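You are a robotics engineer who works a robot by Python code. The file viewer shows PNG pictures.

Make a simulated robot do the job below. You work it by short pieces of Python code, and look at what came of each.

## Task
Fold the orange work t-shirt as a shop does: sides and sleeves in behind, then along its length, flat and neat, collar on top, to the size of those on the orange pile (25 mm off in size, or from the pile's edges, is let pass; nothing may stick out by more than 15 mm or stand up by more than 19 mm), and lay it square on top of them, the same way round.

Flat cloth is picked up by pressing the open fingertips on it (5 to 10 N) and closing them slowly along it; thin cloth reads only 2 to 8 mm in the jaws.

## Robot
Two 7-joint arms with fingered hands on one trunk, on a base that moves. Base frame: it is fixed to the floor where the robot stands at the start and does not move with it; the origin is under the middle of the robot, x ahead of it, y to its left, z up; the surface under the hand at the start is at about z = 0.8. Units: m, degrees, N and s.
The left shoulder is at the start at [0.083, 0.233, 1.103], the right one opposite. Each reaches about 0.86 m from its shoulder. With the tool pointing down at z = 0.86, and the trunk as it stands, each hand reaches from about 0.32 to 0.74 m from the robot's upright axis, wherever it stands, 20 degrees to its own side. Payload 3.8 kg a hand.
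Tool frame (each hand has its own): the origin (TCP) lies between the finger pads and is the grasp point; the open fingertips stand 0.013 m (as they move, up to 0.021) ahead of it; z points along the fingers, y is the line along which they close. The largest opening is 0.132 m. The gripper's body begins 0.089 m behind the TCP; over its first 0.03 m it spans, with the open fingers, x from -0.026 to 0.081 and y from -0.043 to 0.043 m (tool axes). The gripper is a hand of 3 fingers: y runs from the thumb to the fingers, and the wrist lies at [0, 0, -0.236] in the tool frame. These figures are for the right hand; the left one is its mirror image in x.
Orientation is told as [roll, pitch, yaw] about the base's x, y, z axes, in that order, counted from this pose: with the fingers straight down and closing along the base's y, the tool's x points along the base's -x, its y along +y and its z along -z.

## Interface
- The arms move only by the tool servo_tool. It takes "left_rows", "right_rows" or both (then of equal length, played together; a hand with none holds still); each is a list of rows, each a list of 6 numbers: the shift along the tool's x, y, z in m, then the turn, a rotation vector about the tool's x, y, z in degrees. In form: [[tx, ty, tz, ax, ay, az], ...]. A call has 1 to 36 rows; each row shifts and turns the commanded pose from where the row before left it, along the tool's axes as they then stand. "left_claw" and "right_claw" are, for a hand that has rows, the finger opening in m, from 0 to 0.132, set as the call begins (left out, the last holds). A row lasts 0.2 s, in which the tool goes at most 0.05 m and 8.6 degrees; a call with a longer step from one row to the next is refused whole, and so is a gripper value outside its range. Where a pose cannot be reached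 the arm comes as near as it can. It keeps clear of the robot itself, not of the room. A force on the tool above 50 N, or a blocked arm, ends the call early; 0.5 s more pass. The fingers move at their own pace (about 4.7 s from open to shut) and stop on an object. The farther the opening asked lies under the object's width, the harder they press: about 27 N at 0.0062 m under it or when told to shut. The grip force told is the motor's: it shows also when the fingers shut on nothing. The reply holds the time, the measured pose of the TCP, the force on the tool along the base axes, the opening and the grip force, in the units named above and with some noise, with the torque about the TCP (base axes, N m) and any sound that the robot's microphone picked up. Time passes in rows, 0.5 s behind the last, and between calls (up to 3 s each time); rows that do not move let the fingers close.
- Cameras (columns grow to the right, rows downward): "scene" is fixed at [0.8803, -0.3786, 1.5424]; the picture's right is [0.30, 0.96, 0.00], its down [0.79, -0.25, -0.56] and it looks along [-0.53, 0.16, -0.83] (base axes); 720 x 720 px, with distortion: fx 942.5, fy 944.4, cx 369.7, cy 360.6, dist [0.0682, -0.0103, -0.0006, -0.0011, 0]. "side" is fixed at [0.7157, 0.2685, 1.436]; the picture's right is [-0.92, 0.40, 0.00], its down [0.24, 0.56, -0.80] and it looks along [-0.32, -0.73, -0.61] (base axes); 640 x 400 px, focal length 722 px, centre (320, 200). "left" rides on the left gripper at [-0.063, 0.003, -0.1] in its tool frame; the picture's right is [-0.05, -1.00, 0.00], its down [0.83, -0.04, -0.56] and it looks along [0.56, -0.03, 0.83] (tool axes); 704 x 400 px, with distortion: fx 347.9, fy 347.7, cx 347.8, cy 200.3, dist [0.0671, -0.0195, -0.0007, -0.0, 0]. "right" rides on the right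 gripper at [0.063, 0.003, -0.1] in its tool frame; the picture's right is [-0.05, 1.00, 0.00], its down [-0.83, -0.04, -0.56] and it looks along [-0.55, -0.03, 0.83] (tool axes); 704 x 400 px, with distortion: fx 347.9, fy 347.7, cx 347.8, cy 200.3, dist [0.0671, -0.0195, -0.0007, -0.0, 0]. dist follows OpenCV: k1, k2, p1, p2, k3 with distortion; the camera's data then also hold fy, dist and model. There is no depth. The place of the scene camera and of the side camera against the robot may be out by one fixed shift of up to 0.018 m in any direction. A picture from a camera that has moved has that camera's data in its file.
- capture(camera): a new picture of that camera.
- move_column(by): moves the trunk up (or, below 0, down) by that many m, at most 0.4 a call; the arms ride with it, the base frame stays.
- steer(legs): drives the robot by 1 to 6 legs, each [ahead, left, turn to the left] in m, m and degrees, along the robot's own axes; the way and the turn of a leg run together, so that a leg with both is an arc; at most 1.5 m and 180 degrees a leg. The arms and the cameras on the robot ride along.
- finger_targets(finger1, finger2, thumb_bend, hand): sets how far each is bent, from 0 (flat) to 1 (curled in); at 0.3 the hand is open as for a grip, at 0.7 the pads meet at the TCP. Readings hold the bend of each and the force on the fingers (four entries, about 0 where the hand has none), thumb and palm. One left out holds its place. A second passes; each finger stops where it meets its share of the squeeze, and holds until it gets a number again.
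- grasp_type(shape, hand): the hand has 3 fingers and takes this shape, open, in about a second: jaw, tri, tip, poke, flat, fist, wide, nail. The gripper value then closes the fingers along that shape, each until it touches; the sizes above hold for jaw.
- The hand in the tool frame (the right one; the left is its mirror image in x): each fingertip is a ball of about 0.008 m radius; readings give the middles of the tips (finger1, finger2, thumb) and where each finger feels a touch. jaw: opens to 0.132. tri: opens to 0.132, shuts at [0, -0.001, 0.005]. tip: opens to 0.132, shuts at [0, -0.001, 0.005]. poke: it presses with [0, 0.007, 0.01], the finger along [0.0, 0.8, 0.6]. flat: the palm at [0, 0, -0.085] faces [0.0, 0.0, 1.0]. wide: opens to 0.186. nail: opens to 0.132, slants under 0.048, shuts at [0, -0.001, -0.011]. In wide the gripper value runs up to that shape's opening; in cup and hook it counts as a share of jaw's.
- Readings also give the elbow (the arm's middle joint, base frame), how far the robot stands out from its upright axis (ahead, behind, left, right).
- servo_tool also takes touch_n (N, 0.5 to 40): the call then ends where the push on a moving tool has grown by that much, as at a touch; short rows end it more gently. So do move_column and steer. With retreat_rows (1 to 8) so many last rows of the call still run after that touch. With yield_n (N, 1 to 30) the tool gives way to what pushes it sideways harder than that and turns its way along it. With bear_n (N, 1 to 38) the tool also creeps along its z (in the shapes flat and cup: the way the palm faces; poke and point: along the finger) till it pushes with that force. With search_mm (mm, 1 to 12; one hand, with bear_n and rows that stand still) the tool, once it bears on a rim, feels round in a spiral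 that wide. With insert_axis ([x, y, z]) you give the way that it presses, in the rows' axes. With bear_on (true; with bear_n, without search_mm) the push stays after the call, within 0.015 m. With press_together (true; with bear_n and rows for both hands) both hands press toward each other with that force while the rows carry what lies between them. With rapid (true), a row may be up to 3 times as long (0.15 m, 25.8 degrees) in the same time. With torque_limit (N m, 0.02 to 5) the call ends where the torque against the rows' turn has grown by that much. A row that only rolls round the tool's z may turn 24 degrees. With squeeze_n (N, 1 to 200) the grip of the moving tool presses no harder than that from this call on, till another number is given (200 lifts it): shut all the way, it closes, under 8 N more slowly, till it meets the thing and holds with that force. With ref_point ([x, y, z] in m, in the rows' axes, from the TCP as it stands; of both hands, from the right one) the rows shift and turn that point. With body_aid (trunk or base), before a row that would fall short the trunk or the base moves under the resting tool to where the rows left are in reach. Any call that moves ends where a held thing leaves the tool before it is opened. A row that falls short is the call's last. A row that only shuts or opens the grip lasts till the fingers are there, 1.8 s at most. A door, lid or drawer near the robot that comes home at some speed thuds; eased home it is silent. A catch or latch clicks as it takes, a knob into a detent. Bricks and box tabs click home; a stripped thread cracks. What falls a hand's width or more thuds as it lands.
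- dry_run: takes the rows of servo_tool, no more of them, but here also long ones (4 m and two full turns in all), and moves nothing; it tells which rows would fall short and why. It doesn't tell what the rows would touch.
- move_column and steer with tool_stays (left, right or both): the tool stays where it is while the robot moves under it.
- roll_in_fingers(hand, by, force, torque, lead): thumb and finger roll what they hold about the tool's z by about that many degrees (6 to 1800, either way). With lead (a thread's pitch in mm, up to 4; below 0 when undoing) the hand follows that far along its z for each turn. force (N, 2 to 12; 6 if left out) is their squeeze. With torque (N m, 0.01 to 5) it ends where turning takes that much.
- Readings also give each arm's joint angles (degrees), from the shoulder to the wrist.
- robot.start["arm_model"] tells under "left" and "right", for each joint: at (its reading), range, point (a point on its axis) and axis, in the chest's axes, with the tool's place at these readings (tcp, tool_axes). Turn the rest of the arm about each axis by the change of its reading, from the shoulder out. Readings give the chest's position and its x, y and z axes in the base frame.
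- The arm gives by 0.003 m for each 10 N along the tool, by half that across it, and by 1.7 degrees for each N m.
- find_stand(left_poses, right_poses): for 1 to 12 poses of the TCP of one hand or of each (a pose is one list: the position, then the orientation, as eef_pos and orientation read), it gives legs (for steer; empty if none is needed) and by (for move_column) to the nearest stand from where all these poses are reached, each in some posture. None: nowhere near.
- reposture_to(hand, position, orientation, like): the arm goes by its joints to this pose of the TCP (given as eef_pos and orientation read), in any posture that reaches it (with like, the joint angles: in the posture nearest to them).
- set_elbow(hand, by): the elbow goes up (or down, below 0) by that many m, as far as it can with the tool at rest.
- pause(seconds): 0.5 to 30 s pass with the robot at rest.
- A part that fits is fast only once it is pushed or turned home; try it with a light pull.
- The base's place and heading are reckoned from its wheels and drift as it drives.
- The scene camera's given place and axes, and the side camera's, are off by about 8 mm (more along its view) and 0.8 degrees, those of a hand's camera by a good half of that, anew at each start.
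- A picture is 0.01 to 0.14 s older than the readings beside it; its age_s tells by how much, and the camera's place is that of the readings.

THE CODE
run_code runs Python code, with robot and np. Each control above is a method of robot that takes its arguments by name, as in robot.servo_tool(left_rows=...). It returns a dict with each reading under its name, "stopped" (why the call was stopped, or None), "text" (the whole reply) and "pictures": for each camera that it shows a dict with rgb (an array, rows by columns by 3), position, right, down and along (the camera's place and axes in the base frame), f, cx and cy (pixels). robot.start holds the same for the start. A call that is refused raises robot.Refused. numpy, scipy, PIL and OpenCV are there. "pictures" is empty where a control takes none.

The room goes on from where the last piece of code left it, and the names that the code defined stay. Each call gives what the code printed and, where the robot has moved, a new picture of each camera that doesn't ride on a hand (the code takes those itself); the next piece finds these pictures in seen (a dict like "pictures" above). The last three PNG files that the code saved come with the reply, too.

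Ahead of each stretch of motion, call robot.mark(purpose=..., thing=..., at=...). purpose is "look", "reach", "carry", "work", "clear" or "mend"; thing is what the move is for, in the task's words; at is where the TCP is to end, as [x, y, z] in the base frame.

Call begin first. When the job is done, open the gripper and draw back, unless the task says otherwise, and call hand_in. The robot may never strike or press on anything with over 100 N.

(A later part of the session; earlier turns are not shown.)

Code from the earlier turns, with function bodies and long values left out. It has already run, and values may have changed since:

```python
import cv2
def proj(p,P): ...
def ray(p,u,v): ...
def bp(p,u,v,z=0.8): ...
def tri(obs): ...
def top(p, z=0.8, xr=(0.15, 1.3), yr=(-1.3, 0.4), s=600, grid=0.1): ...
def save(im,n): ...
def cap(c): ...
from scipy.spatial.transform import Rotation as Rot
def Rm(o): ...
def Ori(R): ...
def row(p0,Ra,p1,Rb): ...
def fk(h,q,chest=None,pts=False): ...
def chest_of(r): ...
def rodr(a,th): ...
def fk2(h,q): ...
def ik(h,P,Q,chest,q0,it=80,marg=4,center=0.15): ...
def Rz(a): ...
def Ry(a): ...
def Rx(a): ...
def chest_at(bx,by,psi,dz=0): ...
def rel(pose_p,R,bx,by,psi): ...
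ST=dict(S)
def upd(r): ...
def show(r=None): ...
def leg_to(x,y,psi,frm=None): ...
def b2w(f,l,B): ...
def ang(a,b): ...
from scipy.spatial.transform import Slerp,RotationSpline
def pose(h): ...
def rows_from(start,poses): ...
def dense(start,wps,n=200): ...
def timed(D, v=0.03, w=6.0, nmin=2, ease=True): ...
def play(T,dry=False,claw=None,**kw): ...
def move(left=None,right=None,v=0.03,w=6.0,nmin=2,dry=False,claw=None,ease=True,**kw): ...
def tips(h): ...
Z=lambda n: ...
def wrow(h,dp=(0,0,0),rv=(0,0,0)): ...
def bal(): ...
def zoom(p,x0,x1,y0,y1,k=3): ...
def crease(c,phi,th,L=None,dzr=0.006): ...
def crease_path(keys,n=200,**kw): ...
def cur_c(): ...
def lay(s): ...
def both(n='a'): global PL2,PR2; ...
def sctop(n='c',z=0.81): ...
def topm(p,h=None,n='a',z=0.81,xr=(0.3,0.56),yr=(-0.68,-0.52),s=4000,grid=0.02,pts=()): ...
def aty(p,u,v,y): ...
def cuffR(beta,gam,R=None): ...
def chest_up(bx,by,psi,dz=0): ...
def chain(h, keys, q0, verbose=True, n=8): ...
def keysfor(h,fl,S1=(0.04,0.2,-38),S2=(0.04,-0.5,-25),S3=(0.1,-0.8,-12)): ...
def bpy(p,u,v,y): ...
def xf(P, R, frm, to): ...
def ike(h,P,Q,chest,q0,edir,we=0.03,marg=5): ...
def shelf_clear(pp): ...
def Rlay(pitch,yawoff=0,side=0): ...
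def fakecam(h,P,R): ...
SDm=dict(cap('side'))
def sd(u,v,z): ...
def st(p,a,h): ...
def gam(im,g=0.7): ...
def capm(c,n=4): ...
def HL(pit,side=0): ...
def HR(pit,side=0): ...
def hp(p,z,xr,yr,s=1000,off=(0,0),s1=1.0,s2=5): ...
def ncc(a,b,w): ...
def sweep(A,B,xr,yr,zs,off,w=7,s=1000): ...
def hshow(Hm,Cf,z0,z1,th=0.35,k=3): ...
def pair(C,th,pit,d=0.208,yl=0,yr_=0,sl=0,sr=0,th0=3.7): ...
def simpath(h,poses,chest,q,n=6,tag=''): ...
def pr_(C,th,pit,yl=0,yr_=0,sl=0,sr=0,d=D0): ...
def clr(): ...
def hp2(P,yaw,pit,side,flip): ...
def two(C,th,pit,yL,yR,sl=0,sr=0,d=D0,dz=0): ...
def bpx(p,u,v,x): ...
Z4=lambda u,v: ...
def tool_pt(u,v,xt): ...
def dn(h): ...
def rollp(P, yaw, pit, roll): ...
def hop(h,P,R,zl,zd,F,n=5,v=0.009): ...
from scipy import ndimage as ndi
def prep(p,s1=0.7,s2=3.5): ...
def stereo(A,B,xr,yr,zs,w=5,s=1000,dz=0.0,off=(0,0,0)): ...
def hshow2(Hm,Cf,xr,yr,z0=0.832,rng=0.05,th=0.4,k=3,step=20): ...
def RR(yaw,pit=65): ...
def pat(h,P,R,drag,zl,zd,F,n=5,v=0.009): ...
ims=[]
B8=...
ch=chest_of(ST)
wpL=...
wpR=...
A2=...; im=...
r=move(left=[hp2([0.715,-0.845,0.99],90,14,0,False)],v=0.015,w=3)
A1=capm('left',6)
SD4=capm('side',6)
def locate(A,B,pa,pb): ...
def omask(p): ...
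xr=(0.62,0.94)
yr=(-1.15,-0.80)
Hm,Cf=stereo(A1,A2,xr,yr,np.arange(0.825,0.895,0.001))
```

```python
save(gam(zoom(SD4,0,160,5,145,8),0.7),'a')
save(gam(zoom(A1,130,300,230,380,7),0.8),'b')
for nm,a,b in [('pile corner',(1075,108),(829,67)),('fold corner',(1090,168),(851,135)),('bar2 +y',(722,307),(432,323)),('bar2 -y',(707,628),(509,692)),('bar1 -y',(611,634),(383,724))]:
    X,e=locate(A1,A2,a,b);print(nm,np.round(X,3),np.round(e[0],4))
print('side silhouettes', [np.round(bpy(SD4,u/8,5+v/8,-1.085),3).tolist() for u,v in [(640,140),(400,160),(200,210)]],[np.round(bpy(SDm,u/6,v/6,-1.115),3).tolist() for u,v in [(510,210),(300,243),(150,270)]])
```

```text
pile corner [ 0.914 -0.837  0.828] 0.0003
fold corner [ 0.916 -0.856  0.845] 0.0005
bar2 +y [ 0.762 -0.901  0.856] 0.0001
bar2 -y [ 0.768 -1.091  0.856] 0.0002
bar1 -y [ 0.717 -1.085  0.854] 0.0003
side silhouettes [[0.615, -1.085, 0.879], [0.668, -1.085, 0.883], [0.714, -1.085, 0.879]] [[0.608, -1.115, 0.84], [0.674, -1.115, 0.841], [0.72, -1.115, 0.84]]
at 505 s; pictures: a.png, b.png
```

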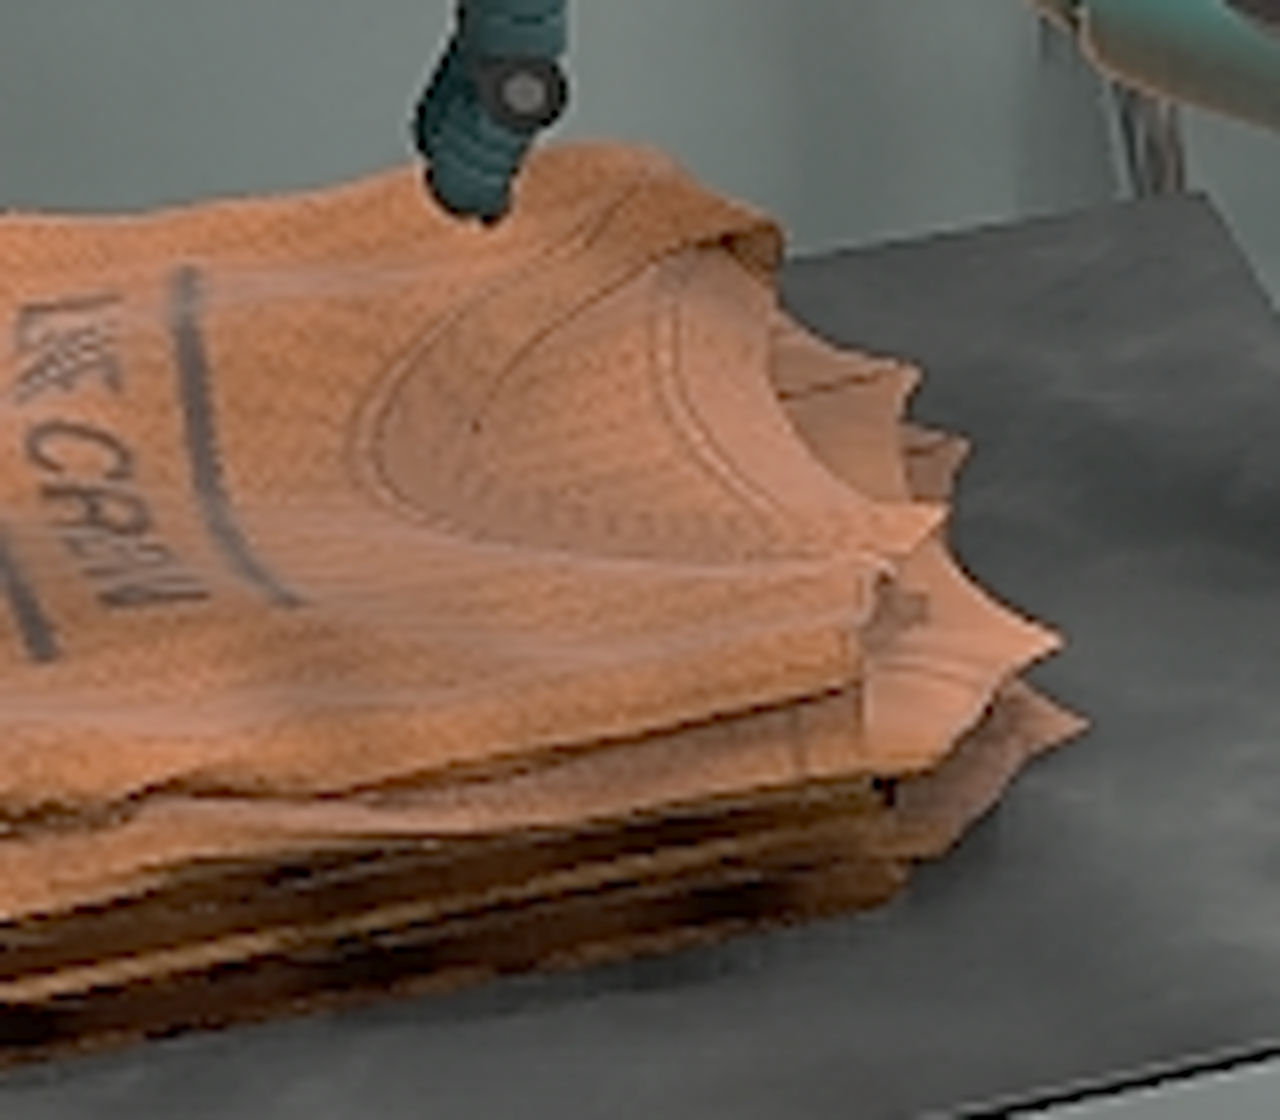

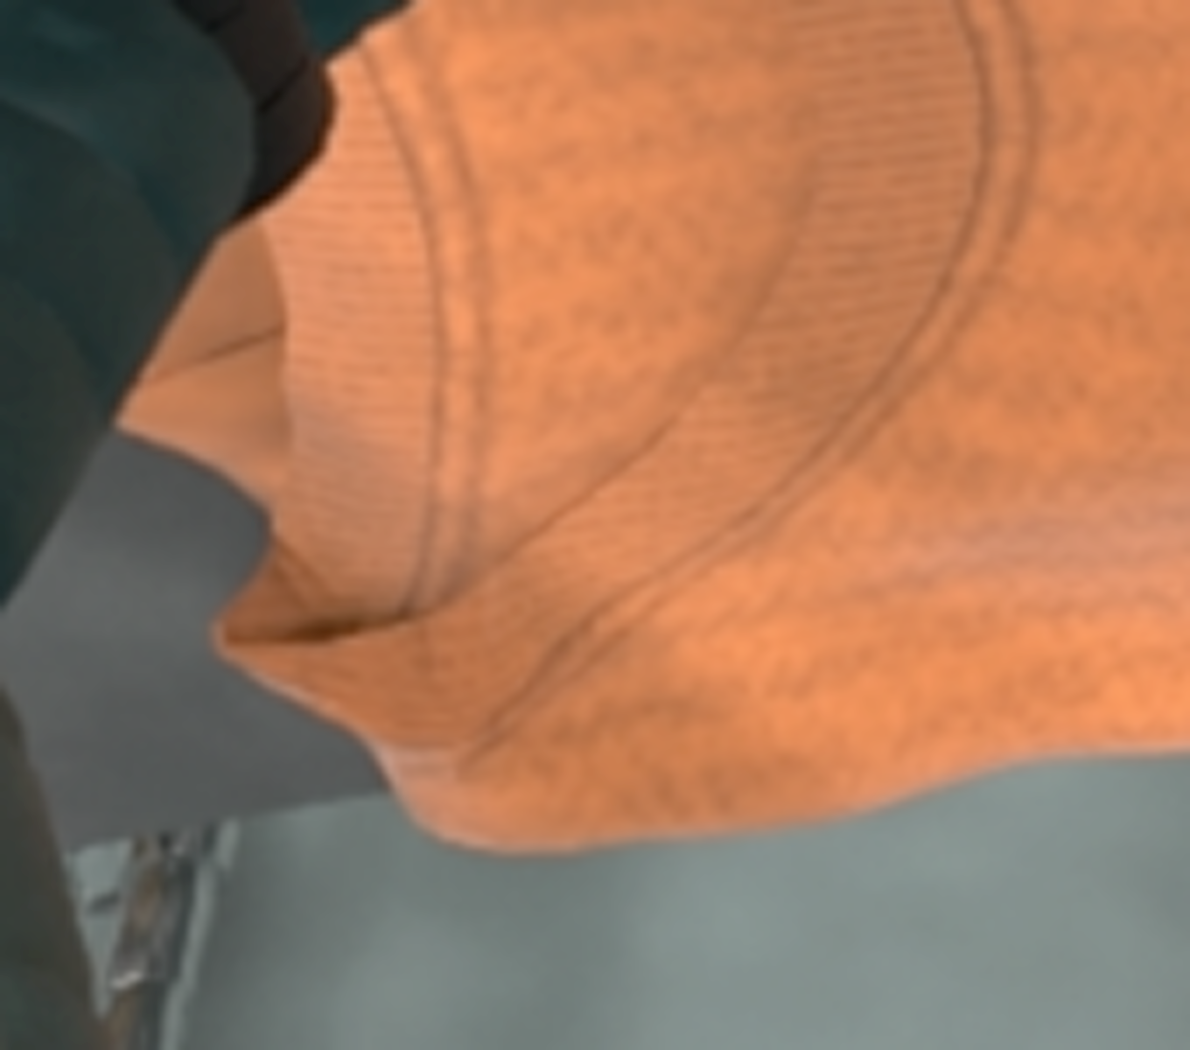

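```python
def table_clear(pp):
    out=[]
    for a,b,ra,rb in[(pp[1],pp[3],0.075,0.065),(pp[3],pp[5],0.065,0.05)]:
        for s in np.linspace(0,1,9):
            X=a*(1-s)+b*s
            for x0,y0 in((0.285,-0.75),(0.48,-1.19)):
                out.append(np.linalg.norm([max(x0-X[0],0),max(y0-X[1],0),max(X[2]-0.80,0)])-(ra*(1-s)+rb*s))
    return min(out)
def simR(poses,q=None,n=6):
    q=np.array(ST['right_joint angles']) if q is None else q;ch=chest_of(ST);prev=pose('right')
    for P,R in poses:
        worst=0;cl=9;tc=9
        for s in np.linspace(0,1,n+1)[1:]:
            Pi,Ri=prev[0]*(1-s)+P*s,Slerp([0,1],Rot.from_matrix([prev[1],R]))(s).as_matrix()
            q,e,a,pp=ik('right',Pi,Ri,ch,q,it=25,center=0.03);worst=max(worst,e);pp=np.vstack([pp,Pi]);cl=min(cl,shelf_clear(pp));tc=min(tc,table_clear(pp))
        print(' ',np.round(q).astype(int),'err %.3f'%worst,'elb',np.round(pp[3],2),'wr',np.round(pp[5],2),'shelf %.3f table %.3f'%(cl,tc));prev=(P,R)
    return q
for yaw,pit,roll in [(60,48,180),(60,40,180),(55,48,160),(50,45,140),(50,40,90),(65,35,180),(48,62,150)]:
    print(yaw,pit,roll);simR([rollp([0.73,-1.11,0.94],(yaw+80)/2,(pit+65)/2,(roll+180)/2),rollp([0.635,-1.105,0.87],yaw,pit,roll)])
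```

```text
60 48 180
  [ 87 -14  60 103 -23 -77 142] err 0.000 elb [ 0.41 -0.82  0.93] wr [ 0.54 -1.04  1.07] shelf 0.058 table 0.080
  [ 70 -18  49 118 -27 -85 154] err 0.000 elb [ 0.35 -0.8   0.86] wr [ 0.48 -1.02  1.03] shelf 0.029 table 0.019
60 40 180
  [ 89 -13  61 101 -26 -80 143] err 0.000 elb [ 0.42 -0.82  0.94] wr [ 0.55 -1.05  1.08] shelf 0.063 table 0.083
  [ 81 -19  59 113 -36 -89 148] err 0.000 elb [ 0.39 -0.79  0.91] wr [ 0.5  -1.03  1.05] shelf 0.032 table 0.051
55 48 160
  [ 84 -13  55 103 -24 -77 138] err 0.000 elb [ 0.4  -0.82  0.92] wr [ 0.55 -1.03  1.07] shelf 0.063 table 0.073
  [ 67 -18  44 117 -31 -84 142] err 0.000 elb [ 0.35 -0.81  0.86] wr [ 0.49 -1.    1.03] shelf 0.044 table 0.016
50 45 140
  [ 82 -12  51 102 -26 -78 134] err 0.000 elb [ 0.4  -0.83  0.91] wr [ 0.55 -1.03  1.08] shelf 0.063 table 0.072
  [ 68 -16  41 114 -36 -87 129] err 0.000 elb [ 0.35 -0.82  0.86] wr [ 0.51 -1.    1.04] shelf 0.058 table 0.023
50 40 90
  [ 77  -5  41 100 -22 -84 118] err 0.000 elb [ 0.39 -0.87  0.89] wr [ 0.56 -1.03  1.08] shelf 0.060 table 0.062
  [  63   -2   28  111  -27 -100   91] err 0.000 elb [ 0.34 -0.89  0.84] wr [ 0.52 -1.01  1.05] shelf 0.055 table 0.060
65 35 180
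  [ 90 -11  61  99 -26 -84 141] err 0.000 elb [ 0.42 -0.83  0.95] wr [ 0.56 -1.06  1.09] shelf 0.060 table 0.085
  [ 89 -18  68 110 -40 -92 138] err 0.000 elb [ 0.41 -0.8   0.94] wr [ 0.51 -1.05  1.06] shelf 0.028 table 0.082
48 62 150
  [ 78 -16  52 106 -21 -67 136] err 0.000 elb [ 0.38 -0.81  0.9 ] wr [ 0.54 -1.02  1.05] shelf 0.063 table 0.049
  [ 53 -18  29 118 -34 -67 149] err 0.000 elb [ 0.29 -0.81  0.81] wr [ 0.48 -0.97  0.98] shelf 0.064 table -0.005
at 505 s; pictures: none, as the robot has not moved
```

```python
wp=[rollp([0.75,-1.108,0.945],72,55,180),rollp([0.678,-1.10,0.92],58,45,180),rollp([0.672,-1.10,0.885],57,44,180)]
simR(wp+[rollp([0.66,-1.105,0.873],57,44,180),rollp([0.631,-1.111,0.873],56,42,180),rollp([0.616,-1.072,0.873],58,40,180)])
r=move(right=wp,v=0.018,w=4,dry=True)
if 'every row' in r['text']:
    robot.mark(purpose="reach",thing="right shoulder of the orange t-shirt",at=[0.672,-1.10,0.885])
    r=move(right=wp,v=0.018,w=4);clr()
    A3=capm('left',4);B10=capm('right',4);SD5=capm('side',4)
    save(cv2.resize(gam(A3['rgb'],0.9),None,fx=2,fy=2,interpolation=cv2.INTER_CUBIC),'a')
    save(cv2.resize(gam(B10['rgb'],0.55),None,fx=2,fy=2,interpolation=cv2.INTER_CUBIC),'b')
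    save(gam(zoom(SD5,0,200,0,150,6),0.7),'c')
```

```text
[ 89 -12  61  98 -24 -77 142] err 0.000 elb [ 0.42 -0.83  0.94] wr [ 0.57 -1.05  1.08] shelf 0.063 table 0.084
  [ 87 -18  58 108 -40 -84 153] err 0.000 elb [ 0.4  -0.79  0.93] wr [ 0.54 -1.01  1.09] shelf 0.068 table 0.075
  [ 82 -19  56 108 -38 -82 156] err 0.000 elb [ 0.39 -0.79  0.91] wr [ 0.53 -1.01  1.06] shelf 0.067 table 0.054
  [ 79 -19  55 110 -36 -83 155] err 0.000 elb [ 0.38 -0.8   0.9 ] wr [ 0.52 -1.02  1.04] shelf 0.055 table 0.044
  [ 78 -19  56 115 -36 -87 153] err 0.000 elb [ 0.38 -0.8   0.9 ] wr [ 0.5  -1.02  1.05] shelf 0.035 table 0.041
  [ 70 -19  43 119 -35 -95 159] err 0.000 elb [ 0.35 -0.8   0.87] wr [ 0.49 -0.99  1.05] shelf 0.037 table 0.019
14 rows: every row is in reach []
t 509.0 stopped None base [0.1194, -0.6505, -13.4] chest [0.1518, -0.6536, 1.0924] 24.8
  left [0.7154, -0.845, 0.9906] [-14.0, -0.1, 90.1] F [0.5, -0.4, -0.4] w 0.0877 g 0.0 q [ 116.   13.  -42.   49. -127.  108.   64.]
  right [0.6716, -1.1007, 0.8853] [-44.1, 0.2, 57.4] F [0.8, 0.6, 1.1] w 0.0126 g 0.0 q [ 80. -18.  53. 108. -37. -84. 157.]
elbow [ 0.386 -0.802  0.902] wrist [ 0.533 -1.012  1.055] clear 0.066
at 509 s; pictures: scene, side, a.png, b.png, c.png
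```

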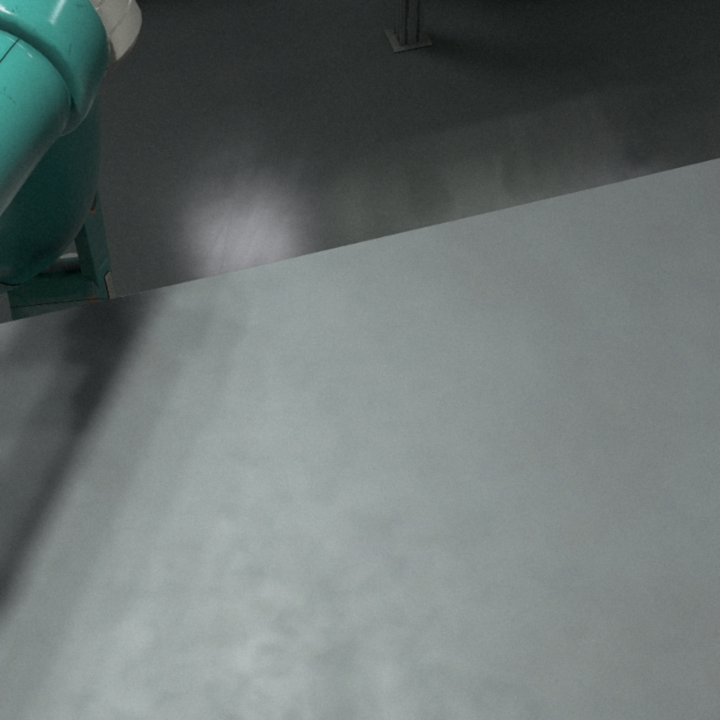

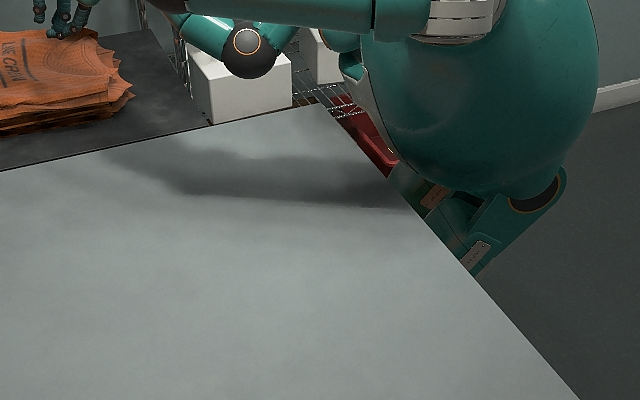

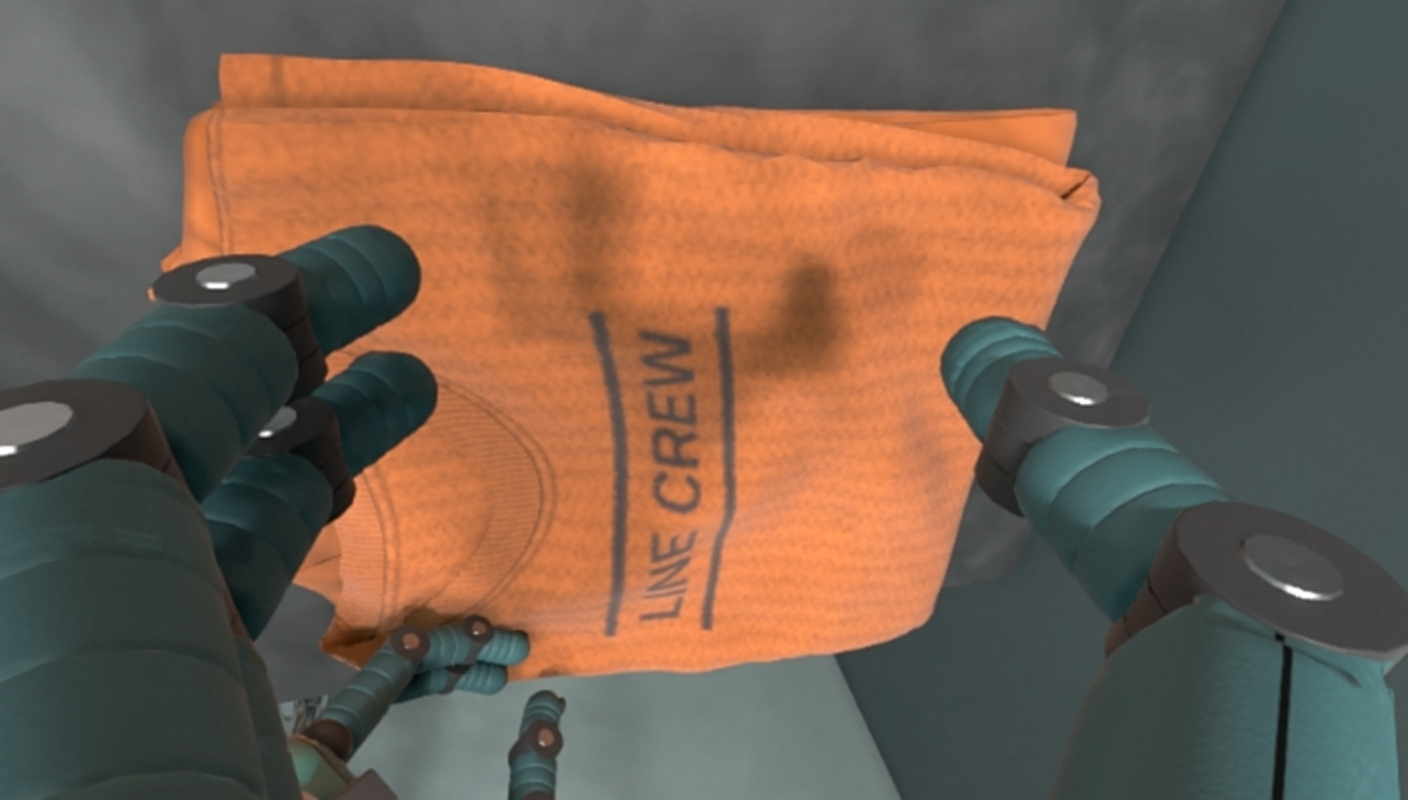

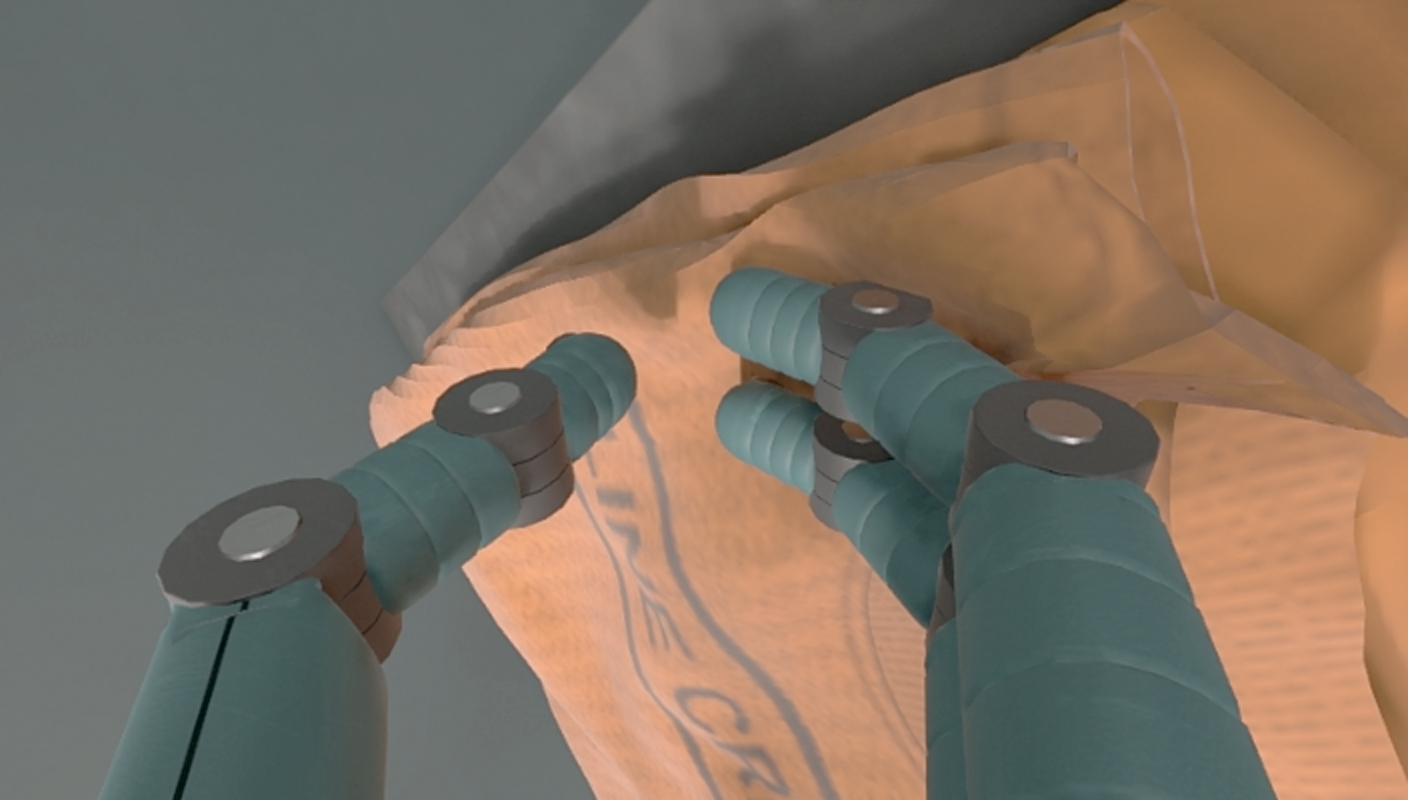

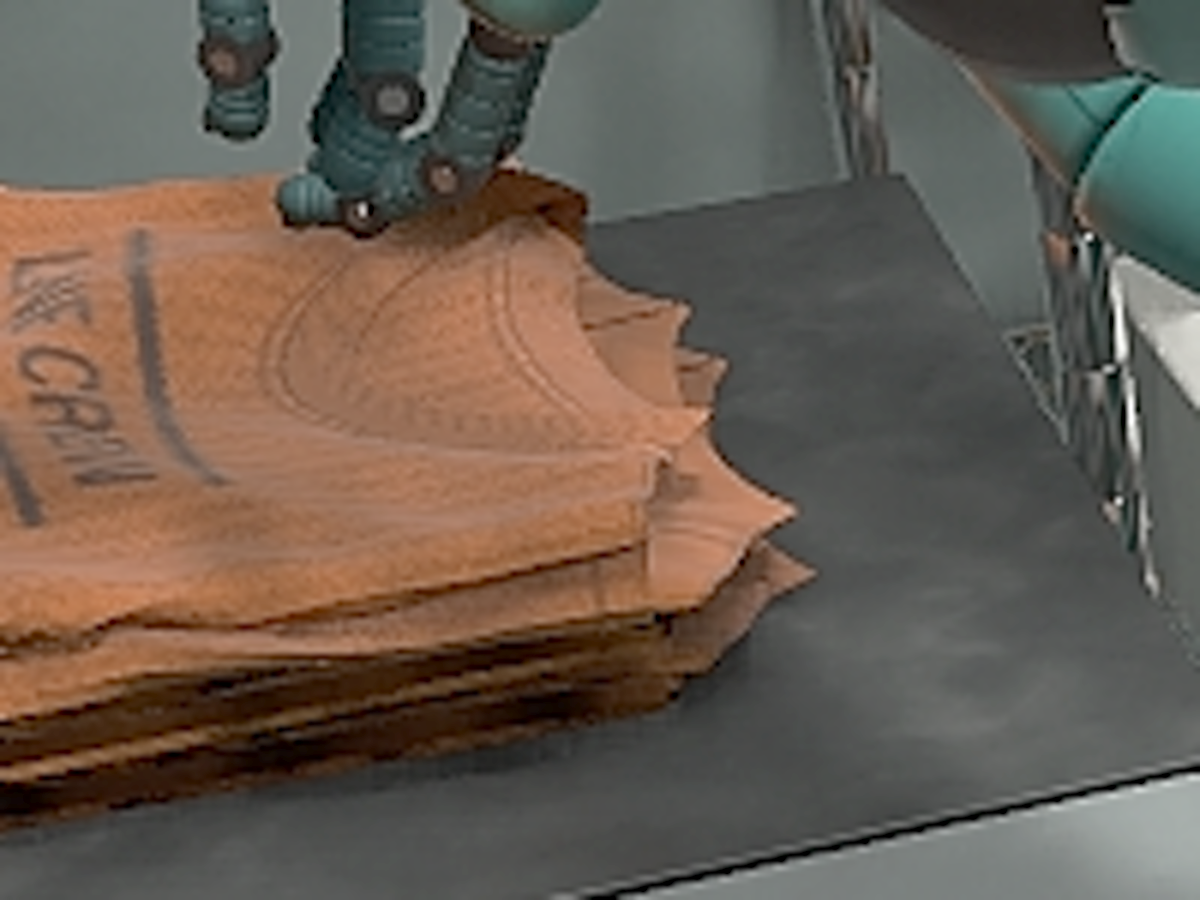

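```python
print(B10['position'])
for nm,uv,zs in [('hem corner',(1125,25),(0.845,0.852)),('hem edge',(1215,298),(0.845,0.852)),('shoulder corner',(1070,148),(0.86,0.87,0.88)),('shoulder seam',(1200,292),(0.86,0.87,0.88)),('tip',(1405,435),(0.86,0.87,0.88)),('pile corner',(1160,8),(0.836,0.84)),('lower edge .68',(690,177),(0.845,0.852)),('upper edge .67',(750,222),(0.852,0.862))]:
    print(nm,[np.round(bp(B10,uv[0]/2,uv[1]/2,z),3).tolist() for z in zs])
```

```text
[ 0.577 -1.115  0.955]
hem corner [[0.611, -1.121, 0.845], [0.609, -1.12, 0.852]]
hem edge [[0.612, -1.083, 0.845], [0.61, -1.085, 0.852]]
shoulder corner [[0.616, -1.11, 0.86], [0.611, -1.111, 0.87], [0.607, -1.111, 0.88]]
shoulder seam [[0.608, -1.089, 0.86], [0.605, -1.091, 0.87], [0.602, -1.094, 0.88]]
tip [[0.596, -1.068, 0.86], [0.594, -1.073, 0.87], [0.592, -1.078, 0.88]]
pile corner [[0.61, -1.121, 0.836], [0.609, -1.121, 0.84]]
lower edge .68 [[0.694, -1.137, 0.845], [0.687, -1.136, 0.852]]
upper edge .67 [[0.677, -1.122, 0.852], [0.667, -1.121, 0.862]]
at 509 s; pictures: none, as the robot has not moved
```

```python
robot.mark(purpose="work",thing="draw the right shoulder of the orange t-shirt even and press it",at=[0.660,-1.108,0.872])
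r=move(right=[rollp([0.672,-1.10,0.877],57,44,180)],v=0.004,w=3)
rows=Z(3)+[wrow('right',(-0.0024,-0.0016,0))]*5
r=upd(robot.servo_tool(right_rows=rows,bear_n=4.5,insert_axis=dn('right')));show(r)
A4=capm('left',4)
r=upd(robot.servo_tool(right_rows=Z(6),bear_n=13,insert_axis=dn('right')));show(r);clr()
B11=capm('right',4);SD5=capm('side',4)
save(cv2.resize(gam(A4['rgb'],0.9),None,fx=2,fy=2,interpolation=cv2.INTER_CUBIC),'a')
save(cv2.resize(gam(B11['rgb'],0.55),None,fx=2,fy=2,interpolation=cv2.INTER_CUBIC),'b')
save(gam(zoom(SD5,0,200,0,150,6),0.7),'c')
```

```text
t 510.3 stopped None base [0.1193, -0.6505, -13.4] chest [0.1516, -0.6536, 1.0924] 24.8
  left [0.7153, -0.845, 0.9906] [-14.0, -0.1, 90.1] F [0.5, -0.2, -0.1] w 0.0877 g 0.0 q [ 116.   13.  -42.   49. -127.  108.   64.]
  right [0.672, -1.1006, 0.8778] [-43.9, -0.3, 56.9] F [0.0, 0.4, 2.9] w 0.0126 g 0.2 q [ 79. -18.  53. 108. -36. -83. 158.]
t 512.4 stopped None base [0.1194, -0.6505, -13.4] chest [0.1518, -0.6533, 1.0924] 24.8
  left [0.7152, -0.8447, 0.9906] [-14.0, -0.1, 90.1] F [0.4, -0.3, -0.5] w 0.0877 g 0.2 q [ 116.   13.  -42.   49. -127.  108.   64.]
  right [0.6613, -1.1069, 0.8762] [-44.0, -0.4, 57.0] F [2.8, 2.5, 4.4] w 0.0119 g 0.0 q [ 78. -18.  54. 110. -35. -84. 156.]
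t 515.8 stopped None base [0.1194, -0.6505, -13.4] chest [0.1511, -0.653, 1.0925] 24.8
  left [0.7147, -0.8443, 0.9908] [-14.0, -0.1, 90.1] F [0.5, -0.2, -0.4] w 0.0877 g 0.1 q [ 116.   13.  -42.   49. -127.  108.   64.]
  right [0.6611, -1.1067, 0.8731] [-44.2, -0.4, 57.0] F [2.2, 2.3, 13.0] w 0.0133 g 0.1 q [ 78. -18.  54. 110. -35. -83. 156.]
elbow [ 0.379 -0.801  0.895] wrist [ 0.522 -1.018  1.043] clear 0.053
at 516 s; pictures: scene, side, a.png, b.png, c.png
```

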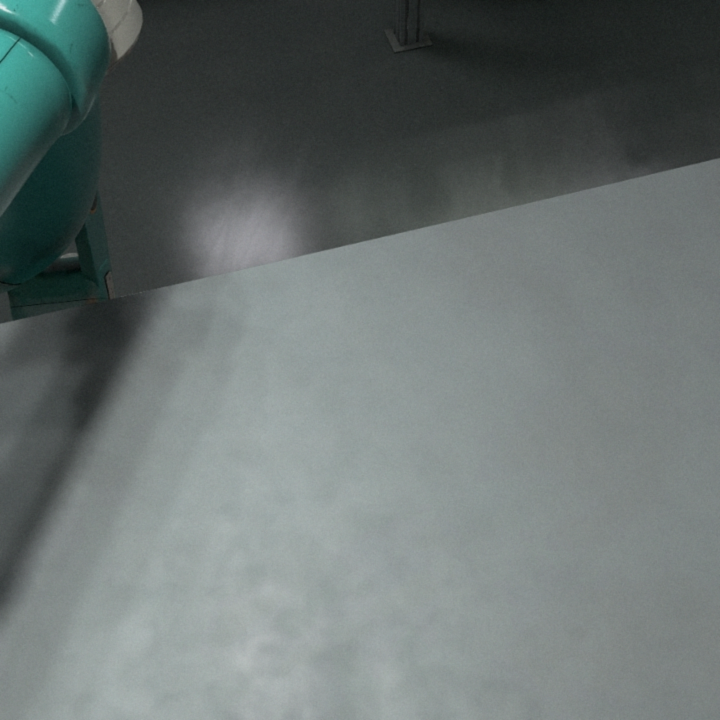

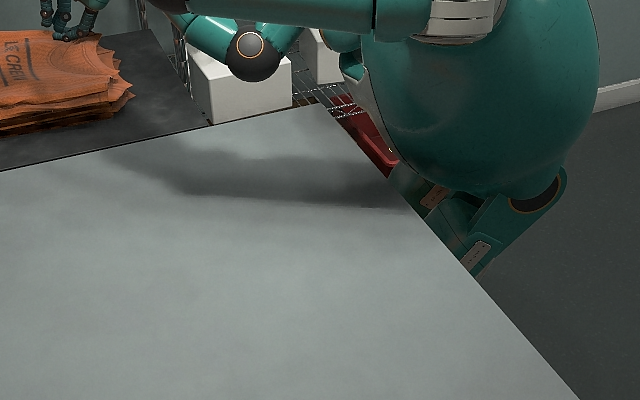

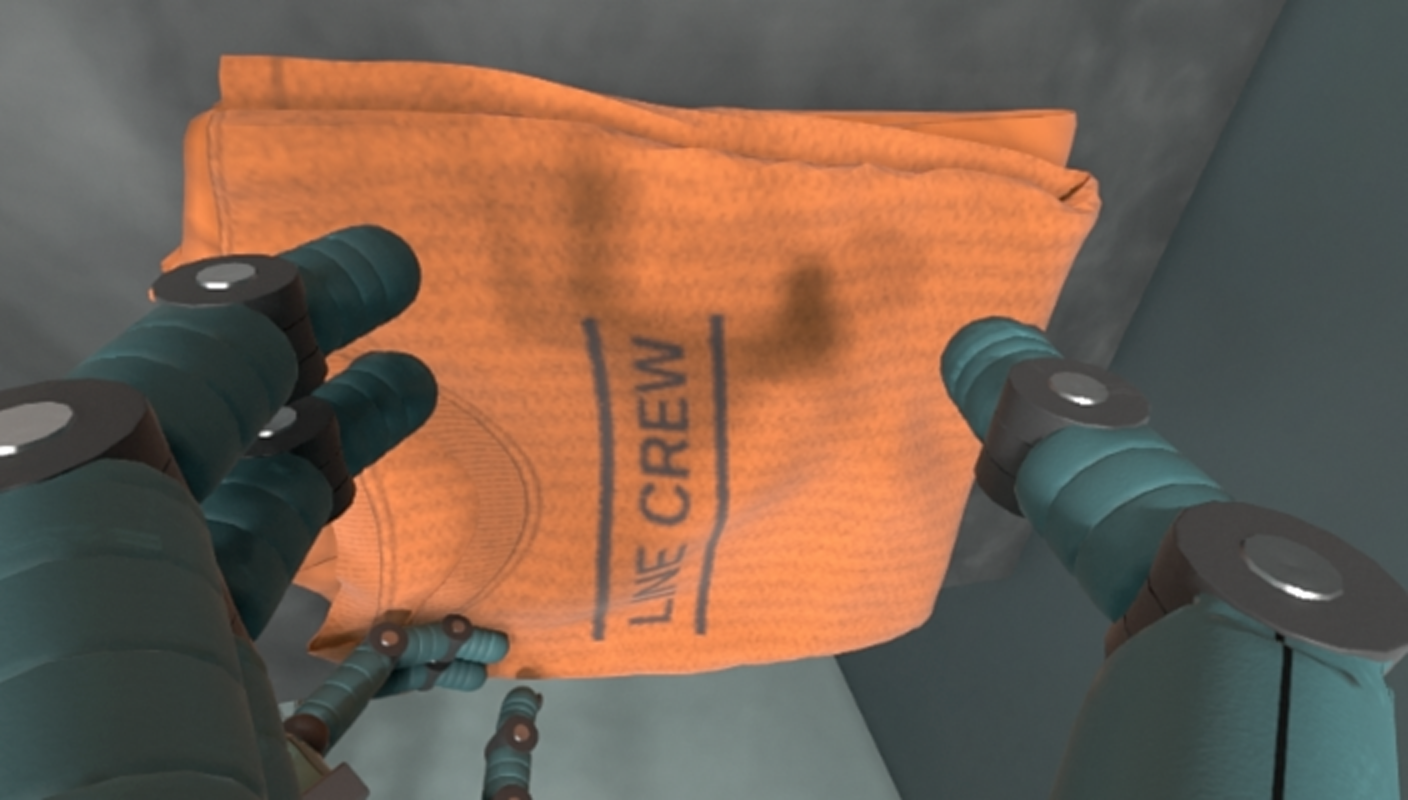

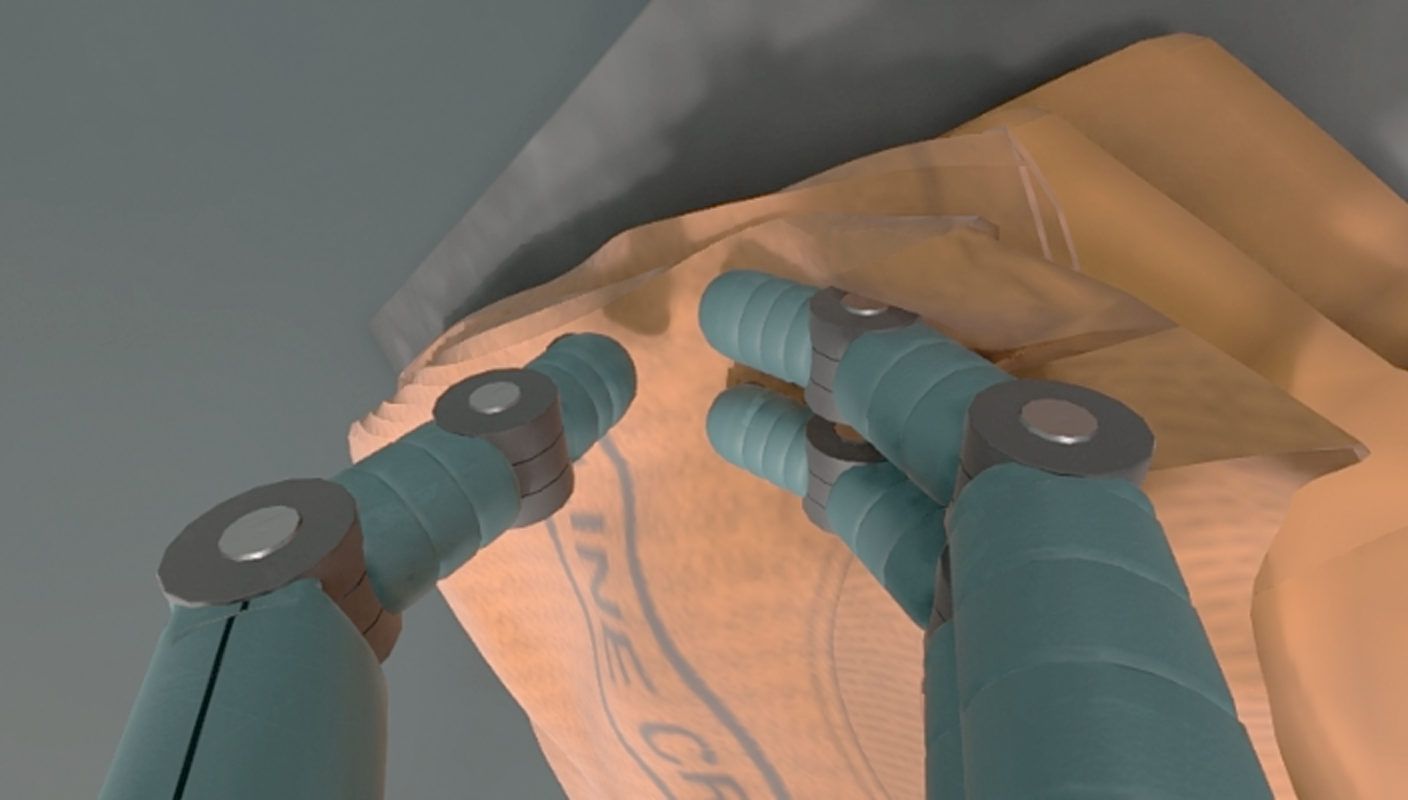

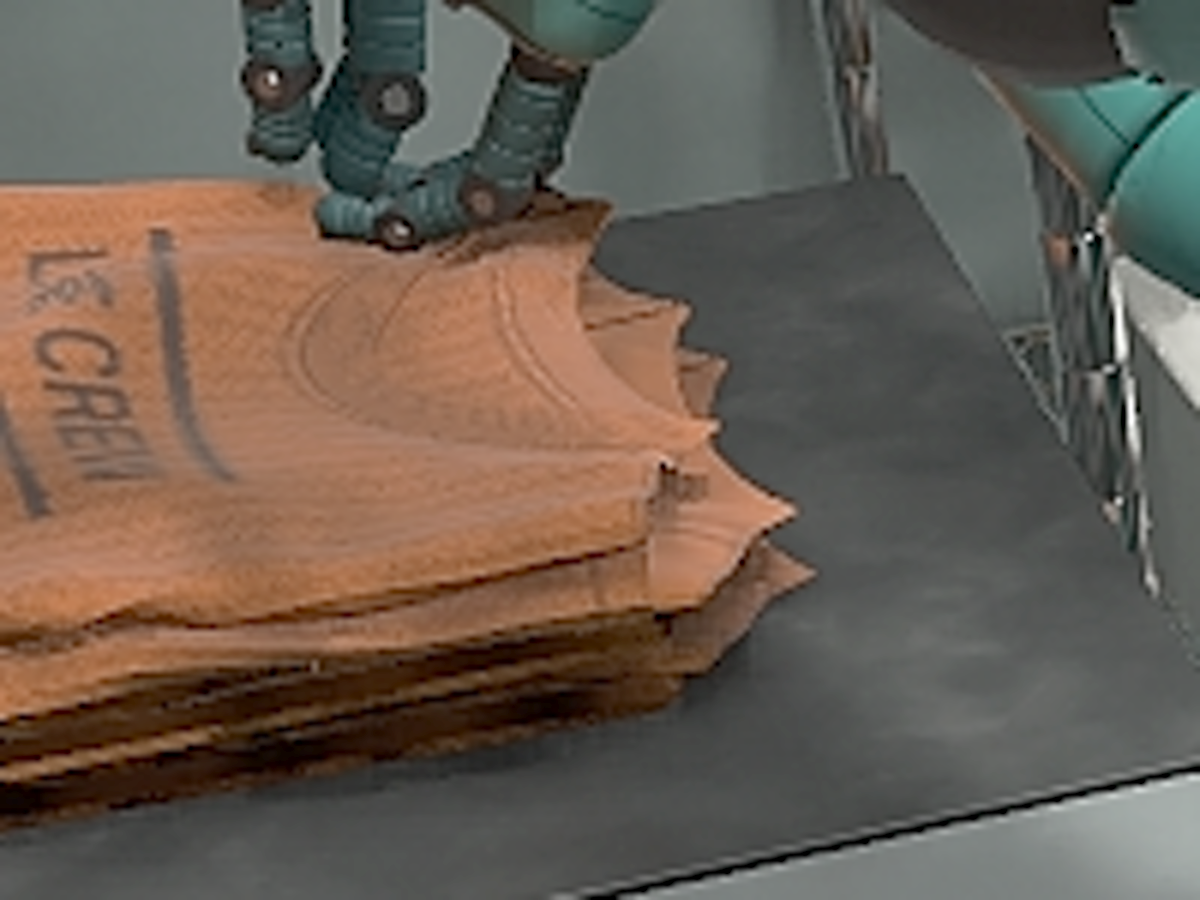

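```python
simR([rollp([0.633,-1.116,0.873],55,40,180),rollp([0.622,-1.082,0.873],58,35,180)])
ims=[]
robot.mark(purpose="work",thing="press the right shoulder of the orange t-shirt flat",at=[0.633,-1.116,0.87])
r=pat('right',(0.633,-1.116),RR(55,40),(-0.004,-0.002),0.903,0.876,13,v=0.008);clr();ims.append(gam(capm('right',3)['rgb'],0.6))
if r is not None:
    r=pat('right',(0.620,-1.084),RR(58,35),(-0.004,0),0.900,0.874,13,v=0.008);clr();ims.append(gam(capm('right',3)['rgb'],0.6))
print(np.round(ST['right_joint angles']))
save(cv2.resize(np.vstack(ims),None,fx=1.5,fy=1.5),'a');SD5=capm('side',4);save(gam(zoom(SD5,0,200,0,150,6),0.7),'b')
```

```text
[ 83 -19  61 112 -40 -86 151] err 0.000 elb [ 0.39 -0.79  0.91] wr [ 0.51 -1.03  1.05] shelf 0.036 table 0.045
  [ 80 -19  53 114 -41 -96 153] err 0.000 elb [ 0.38 -0.79  0.9 ] wr [ 0.51 -1.01  1.07] shelf 0.038 table 0.046
right at [0.6327, -1.1161, 0.8707] F before [1.8, 2.1, 5.5] after [1.0, 1.7, 13.6] None t 520.5
elbow [ 0.382 -0.805  0.896] wrist [ 0.507 -1.029  1.051] clear 0.035
right at [0.6194, -1.0842, 0.867] F before [1.4, 1.7, 4.2] after [0.2, 1.6, 14.0] None t 525.1
elbow [ 0.381 -0.79   0.903] wrist [ 0.504 -1.012  1.06 ] clear 0.046
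[ 80. -20.  55. 114. -41. -95. 152.]
at 525 s; pictures: scene, side, a.png, b.png
```

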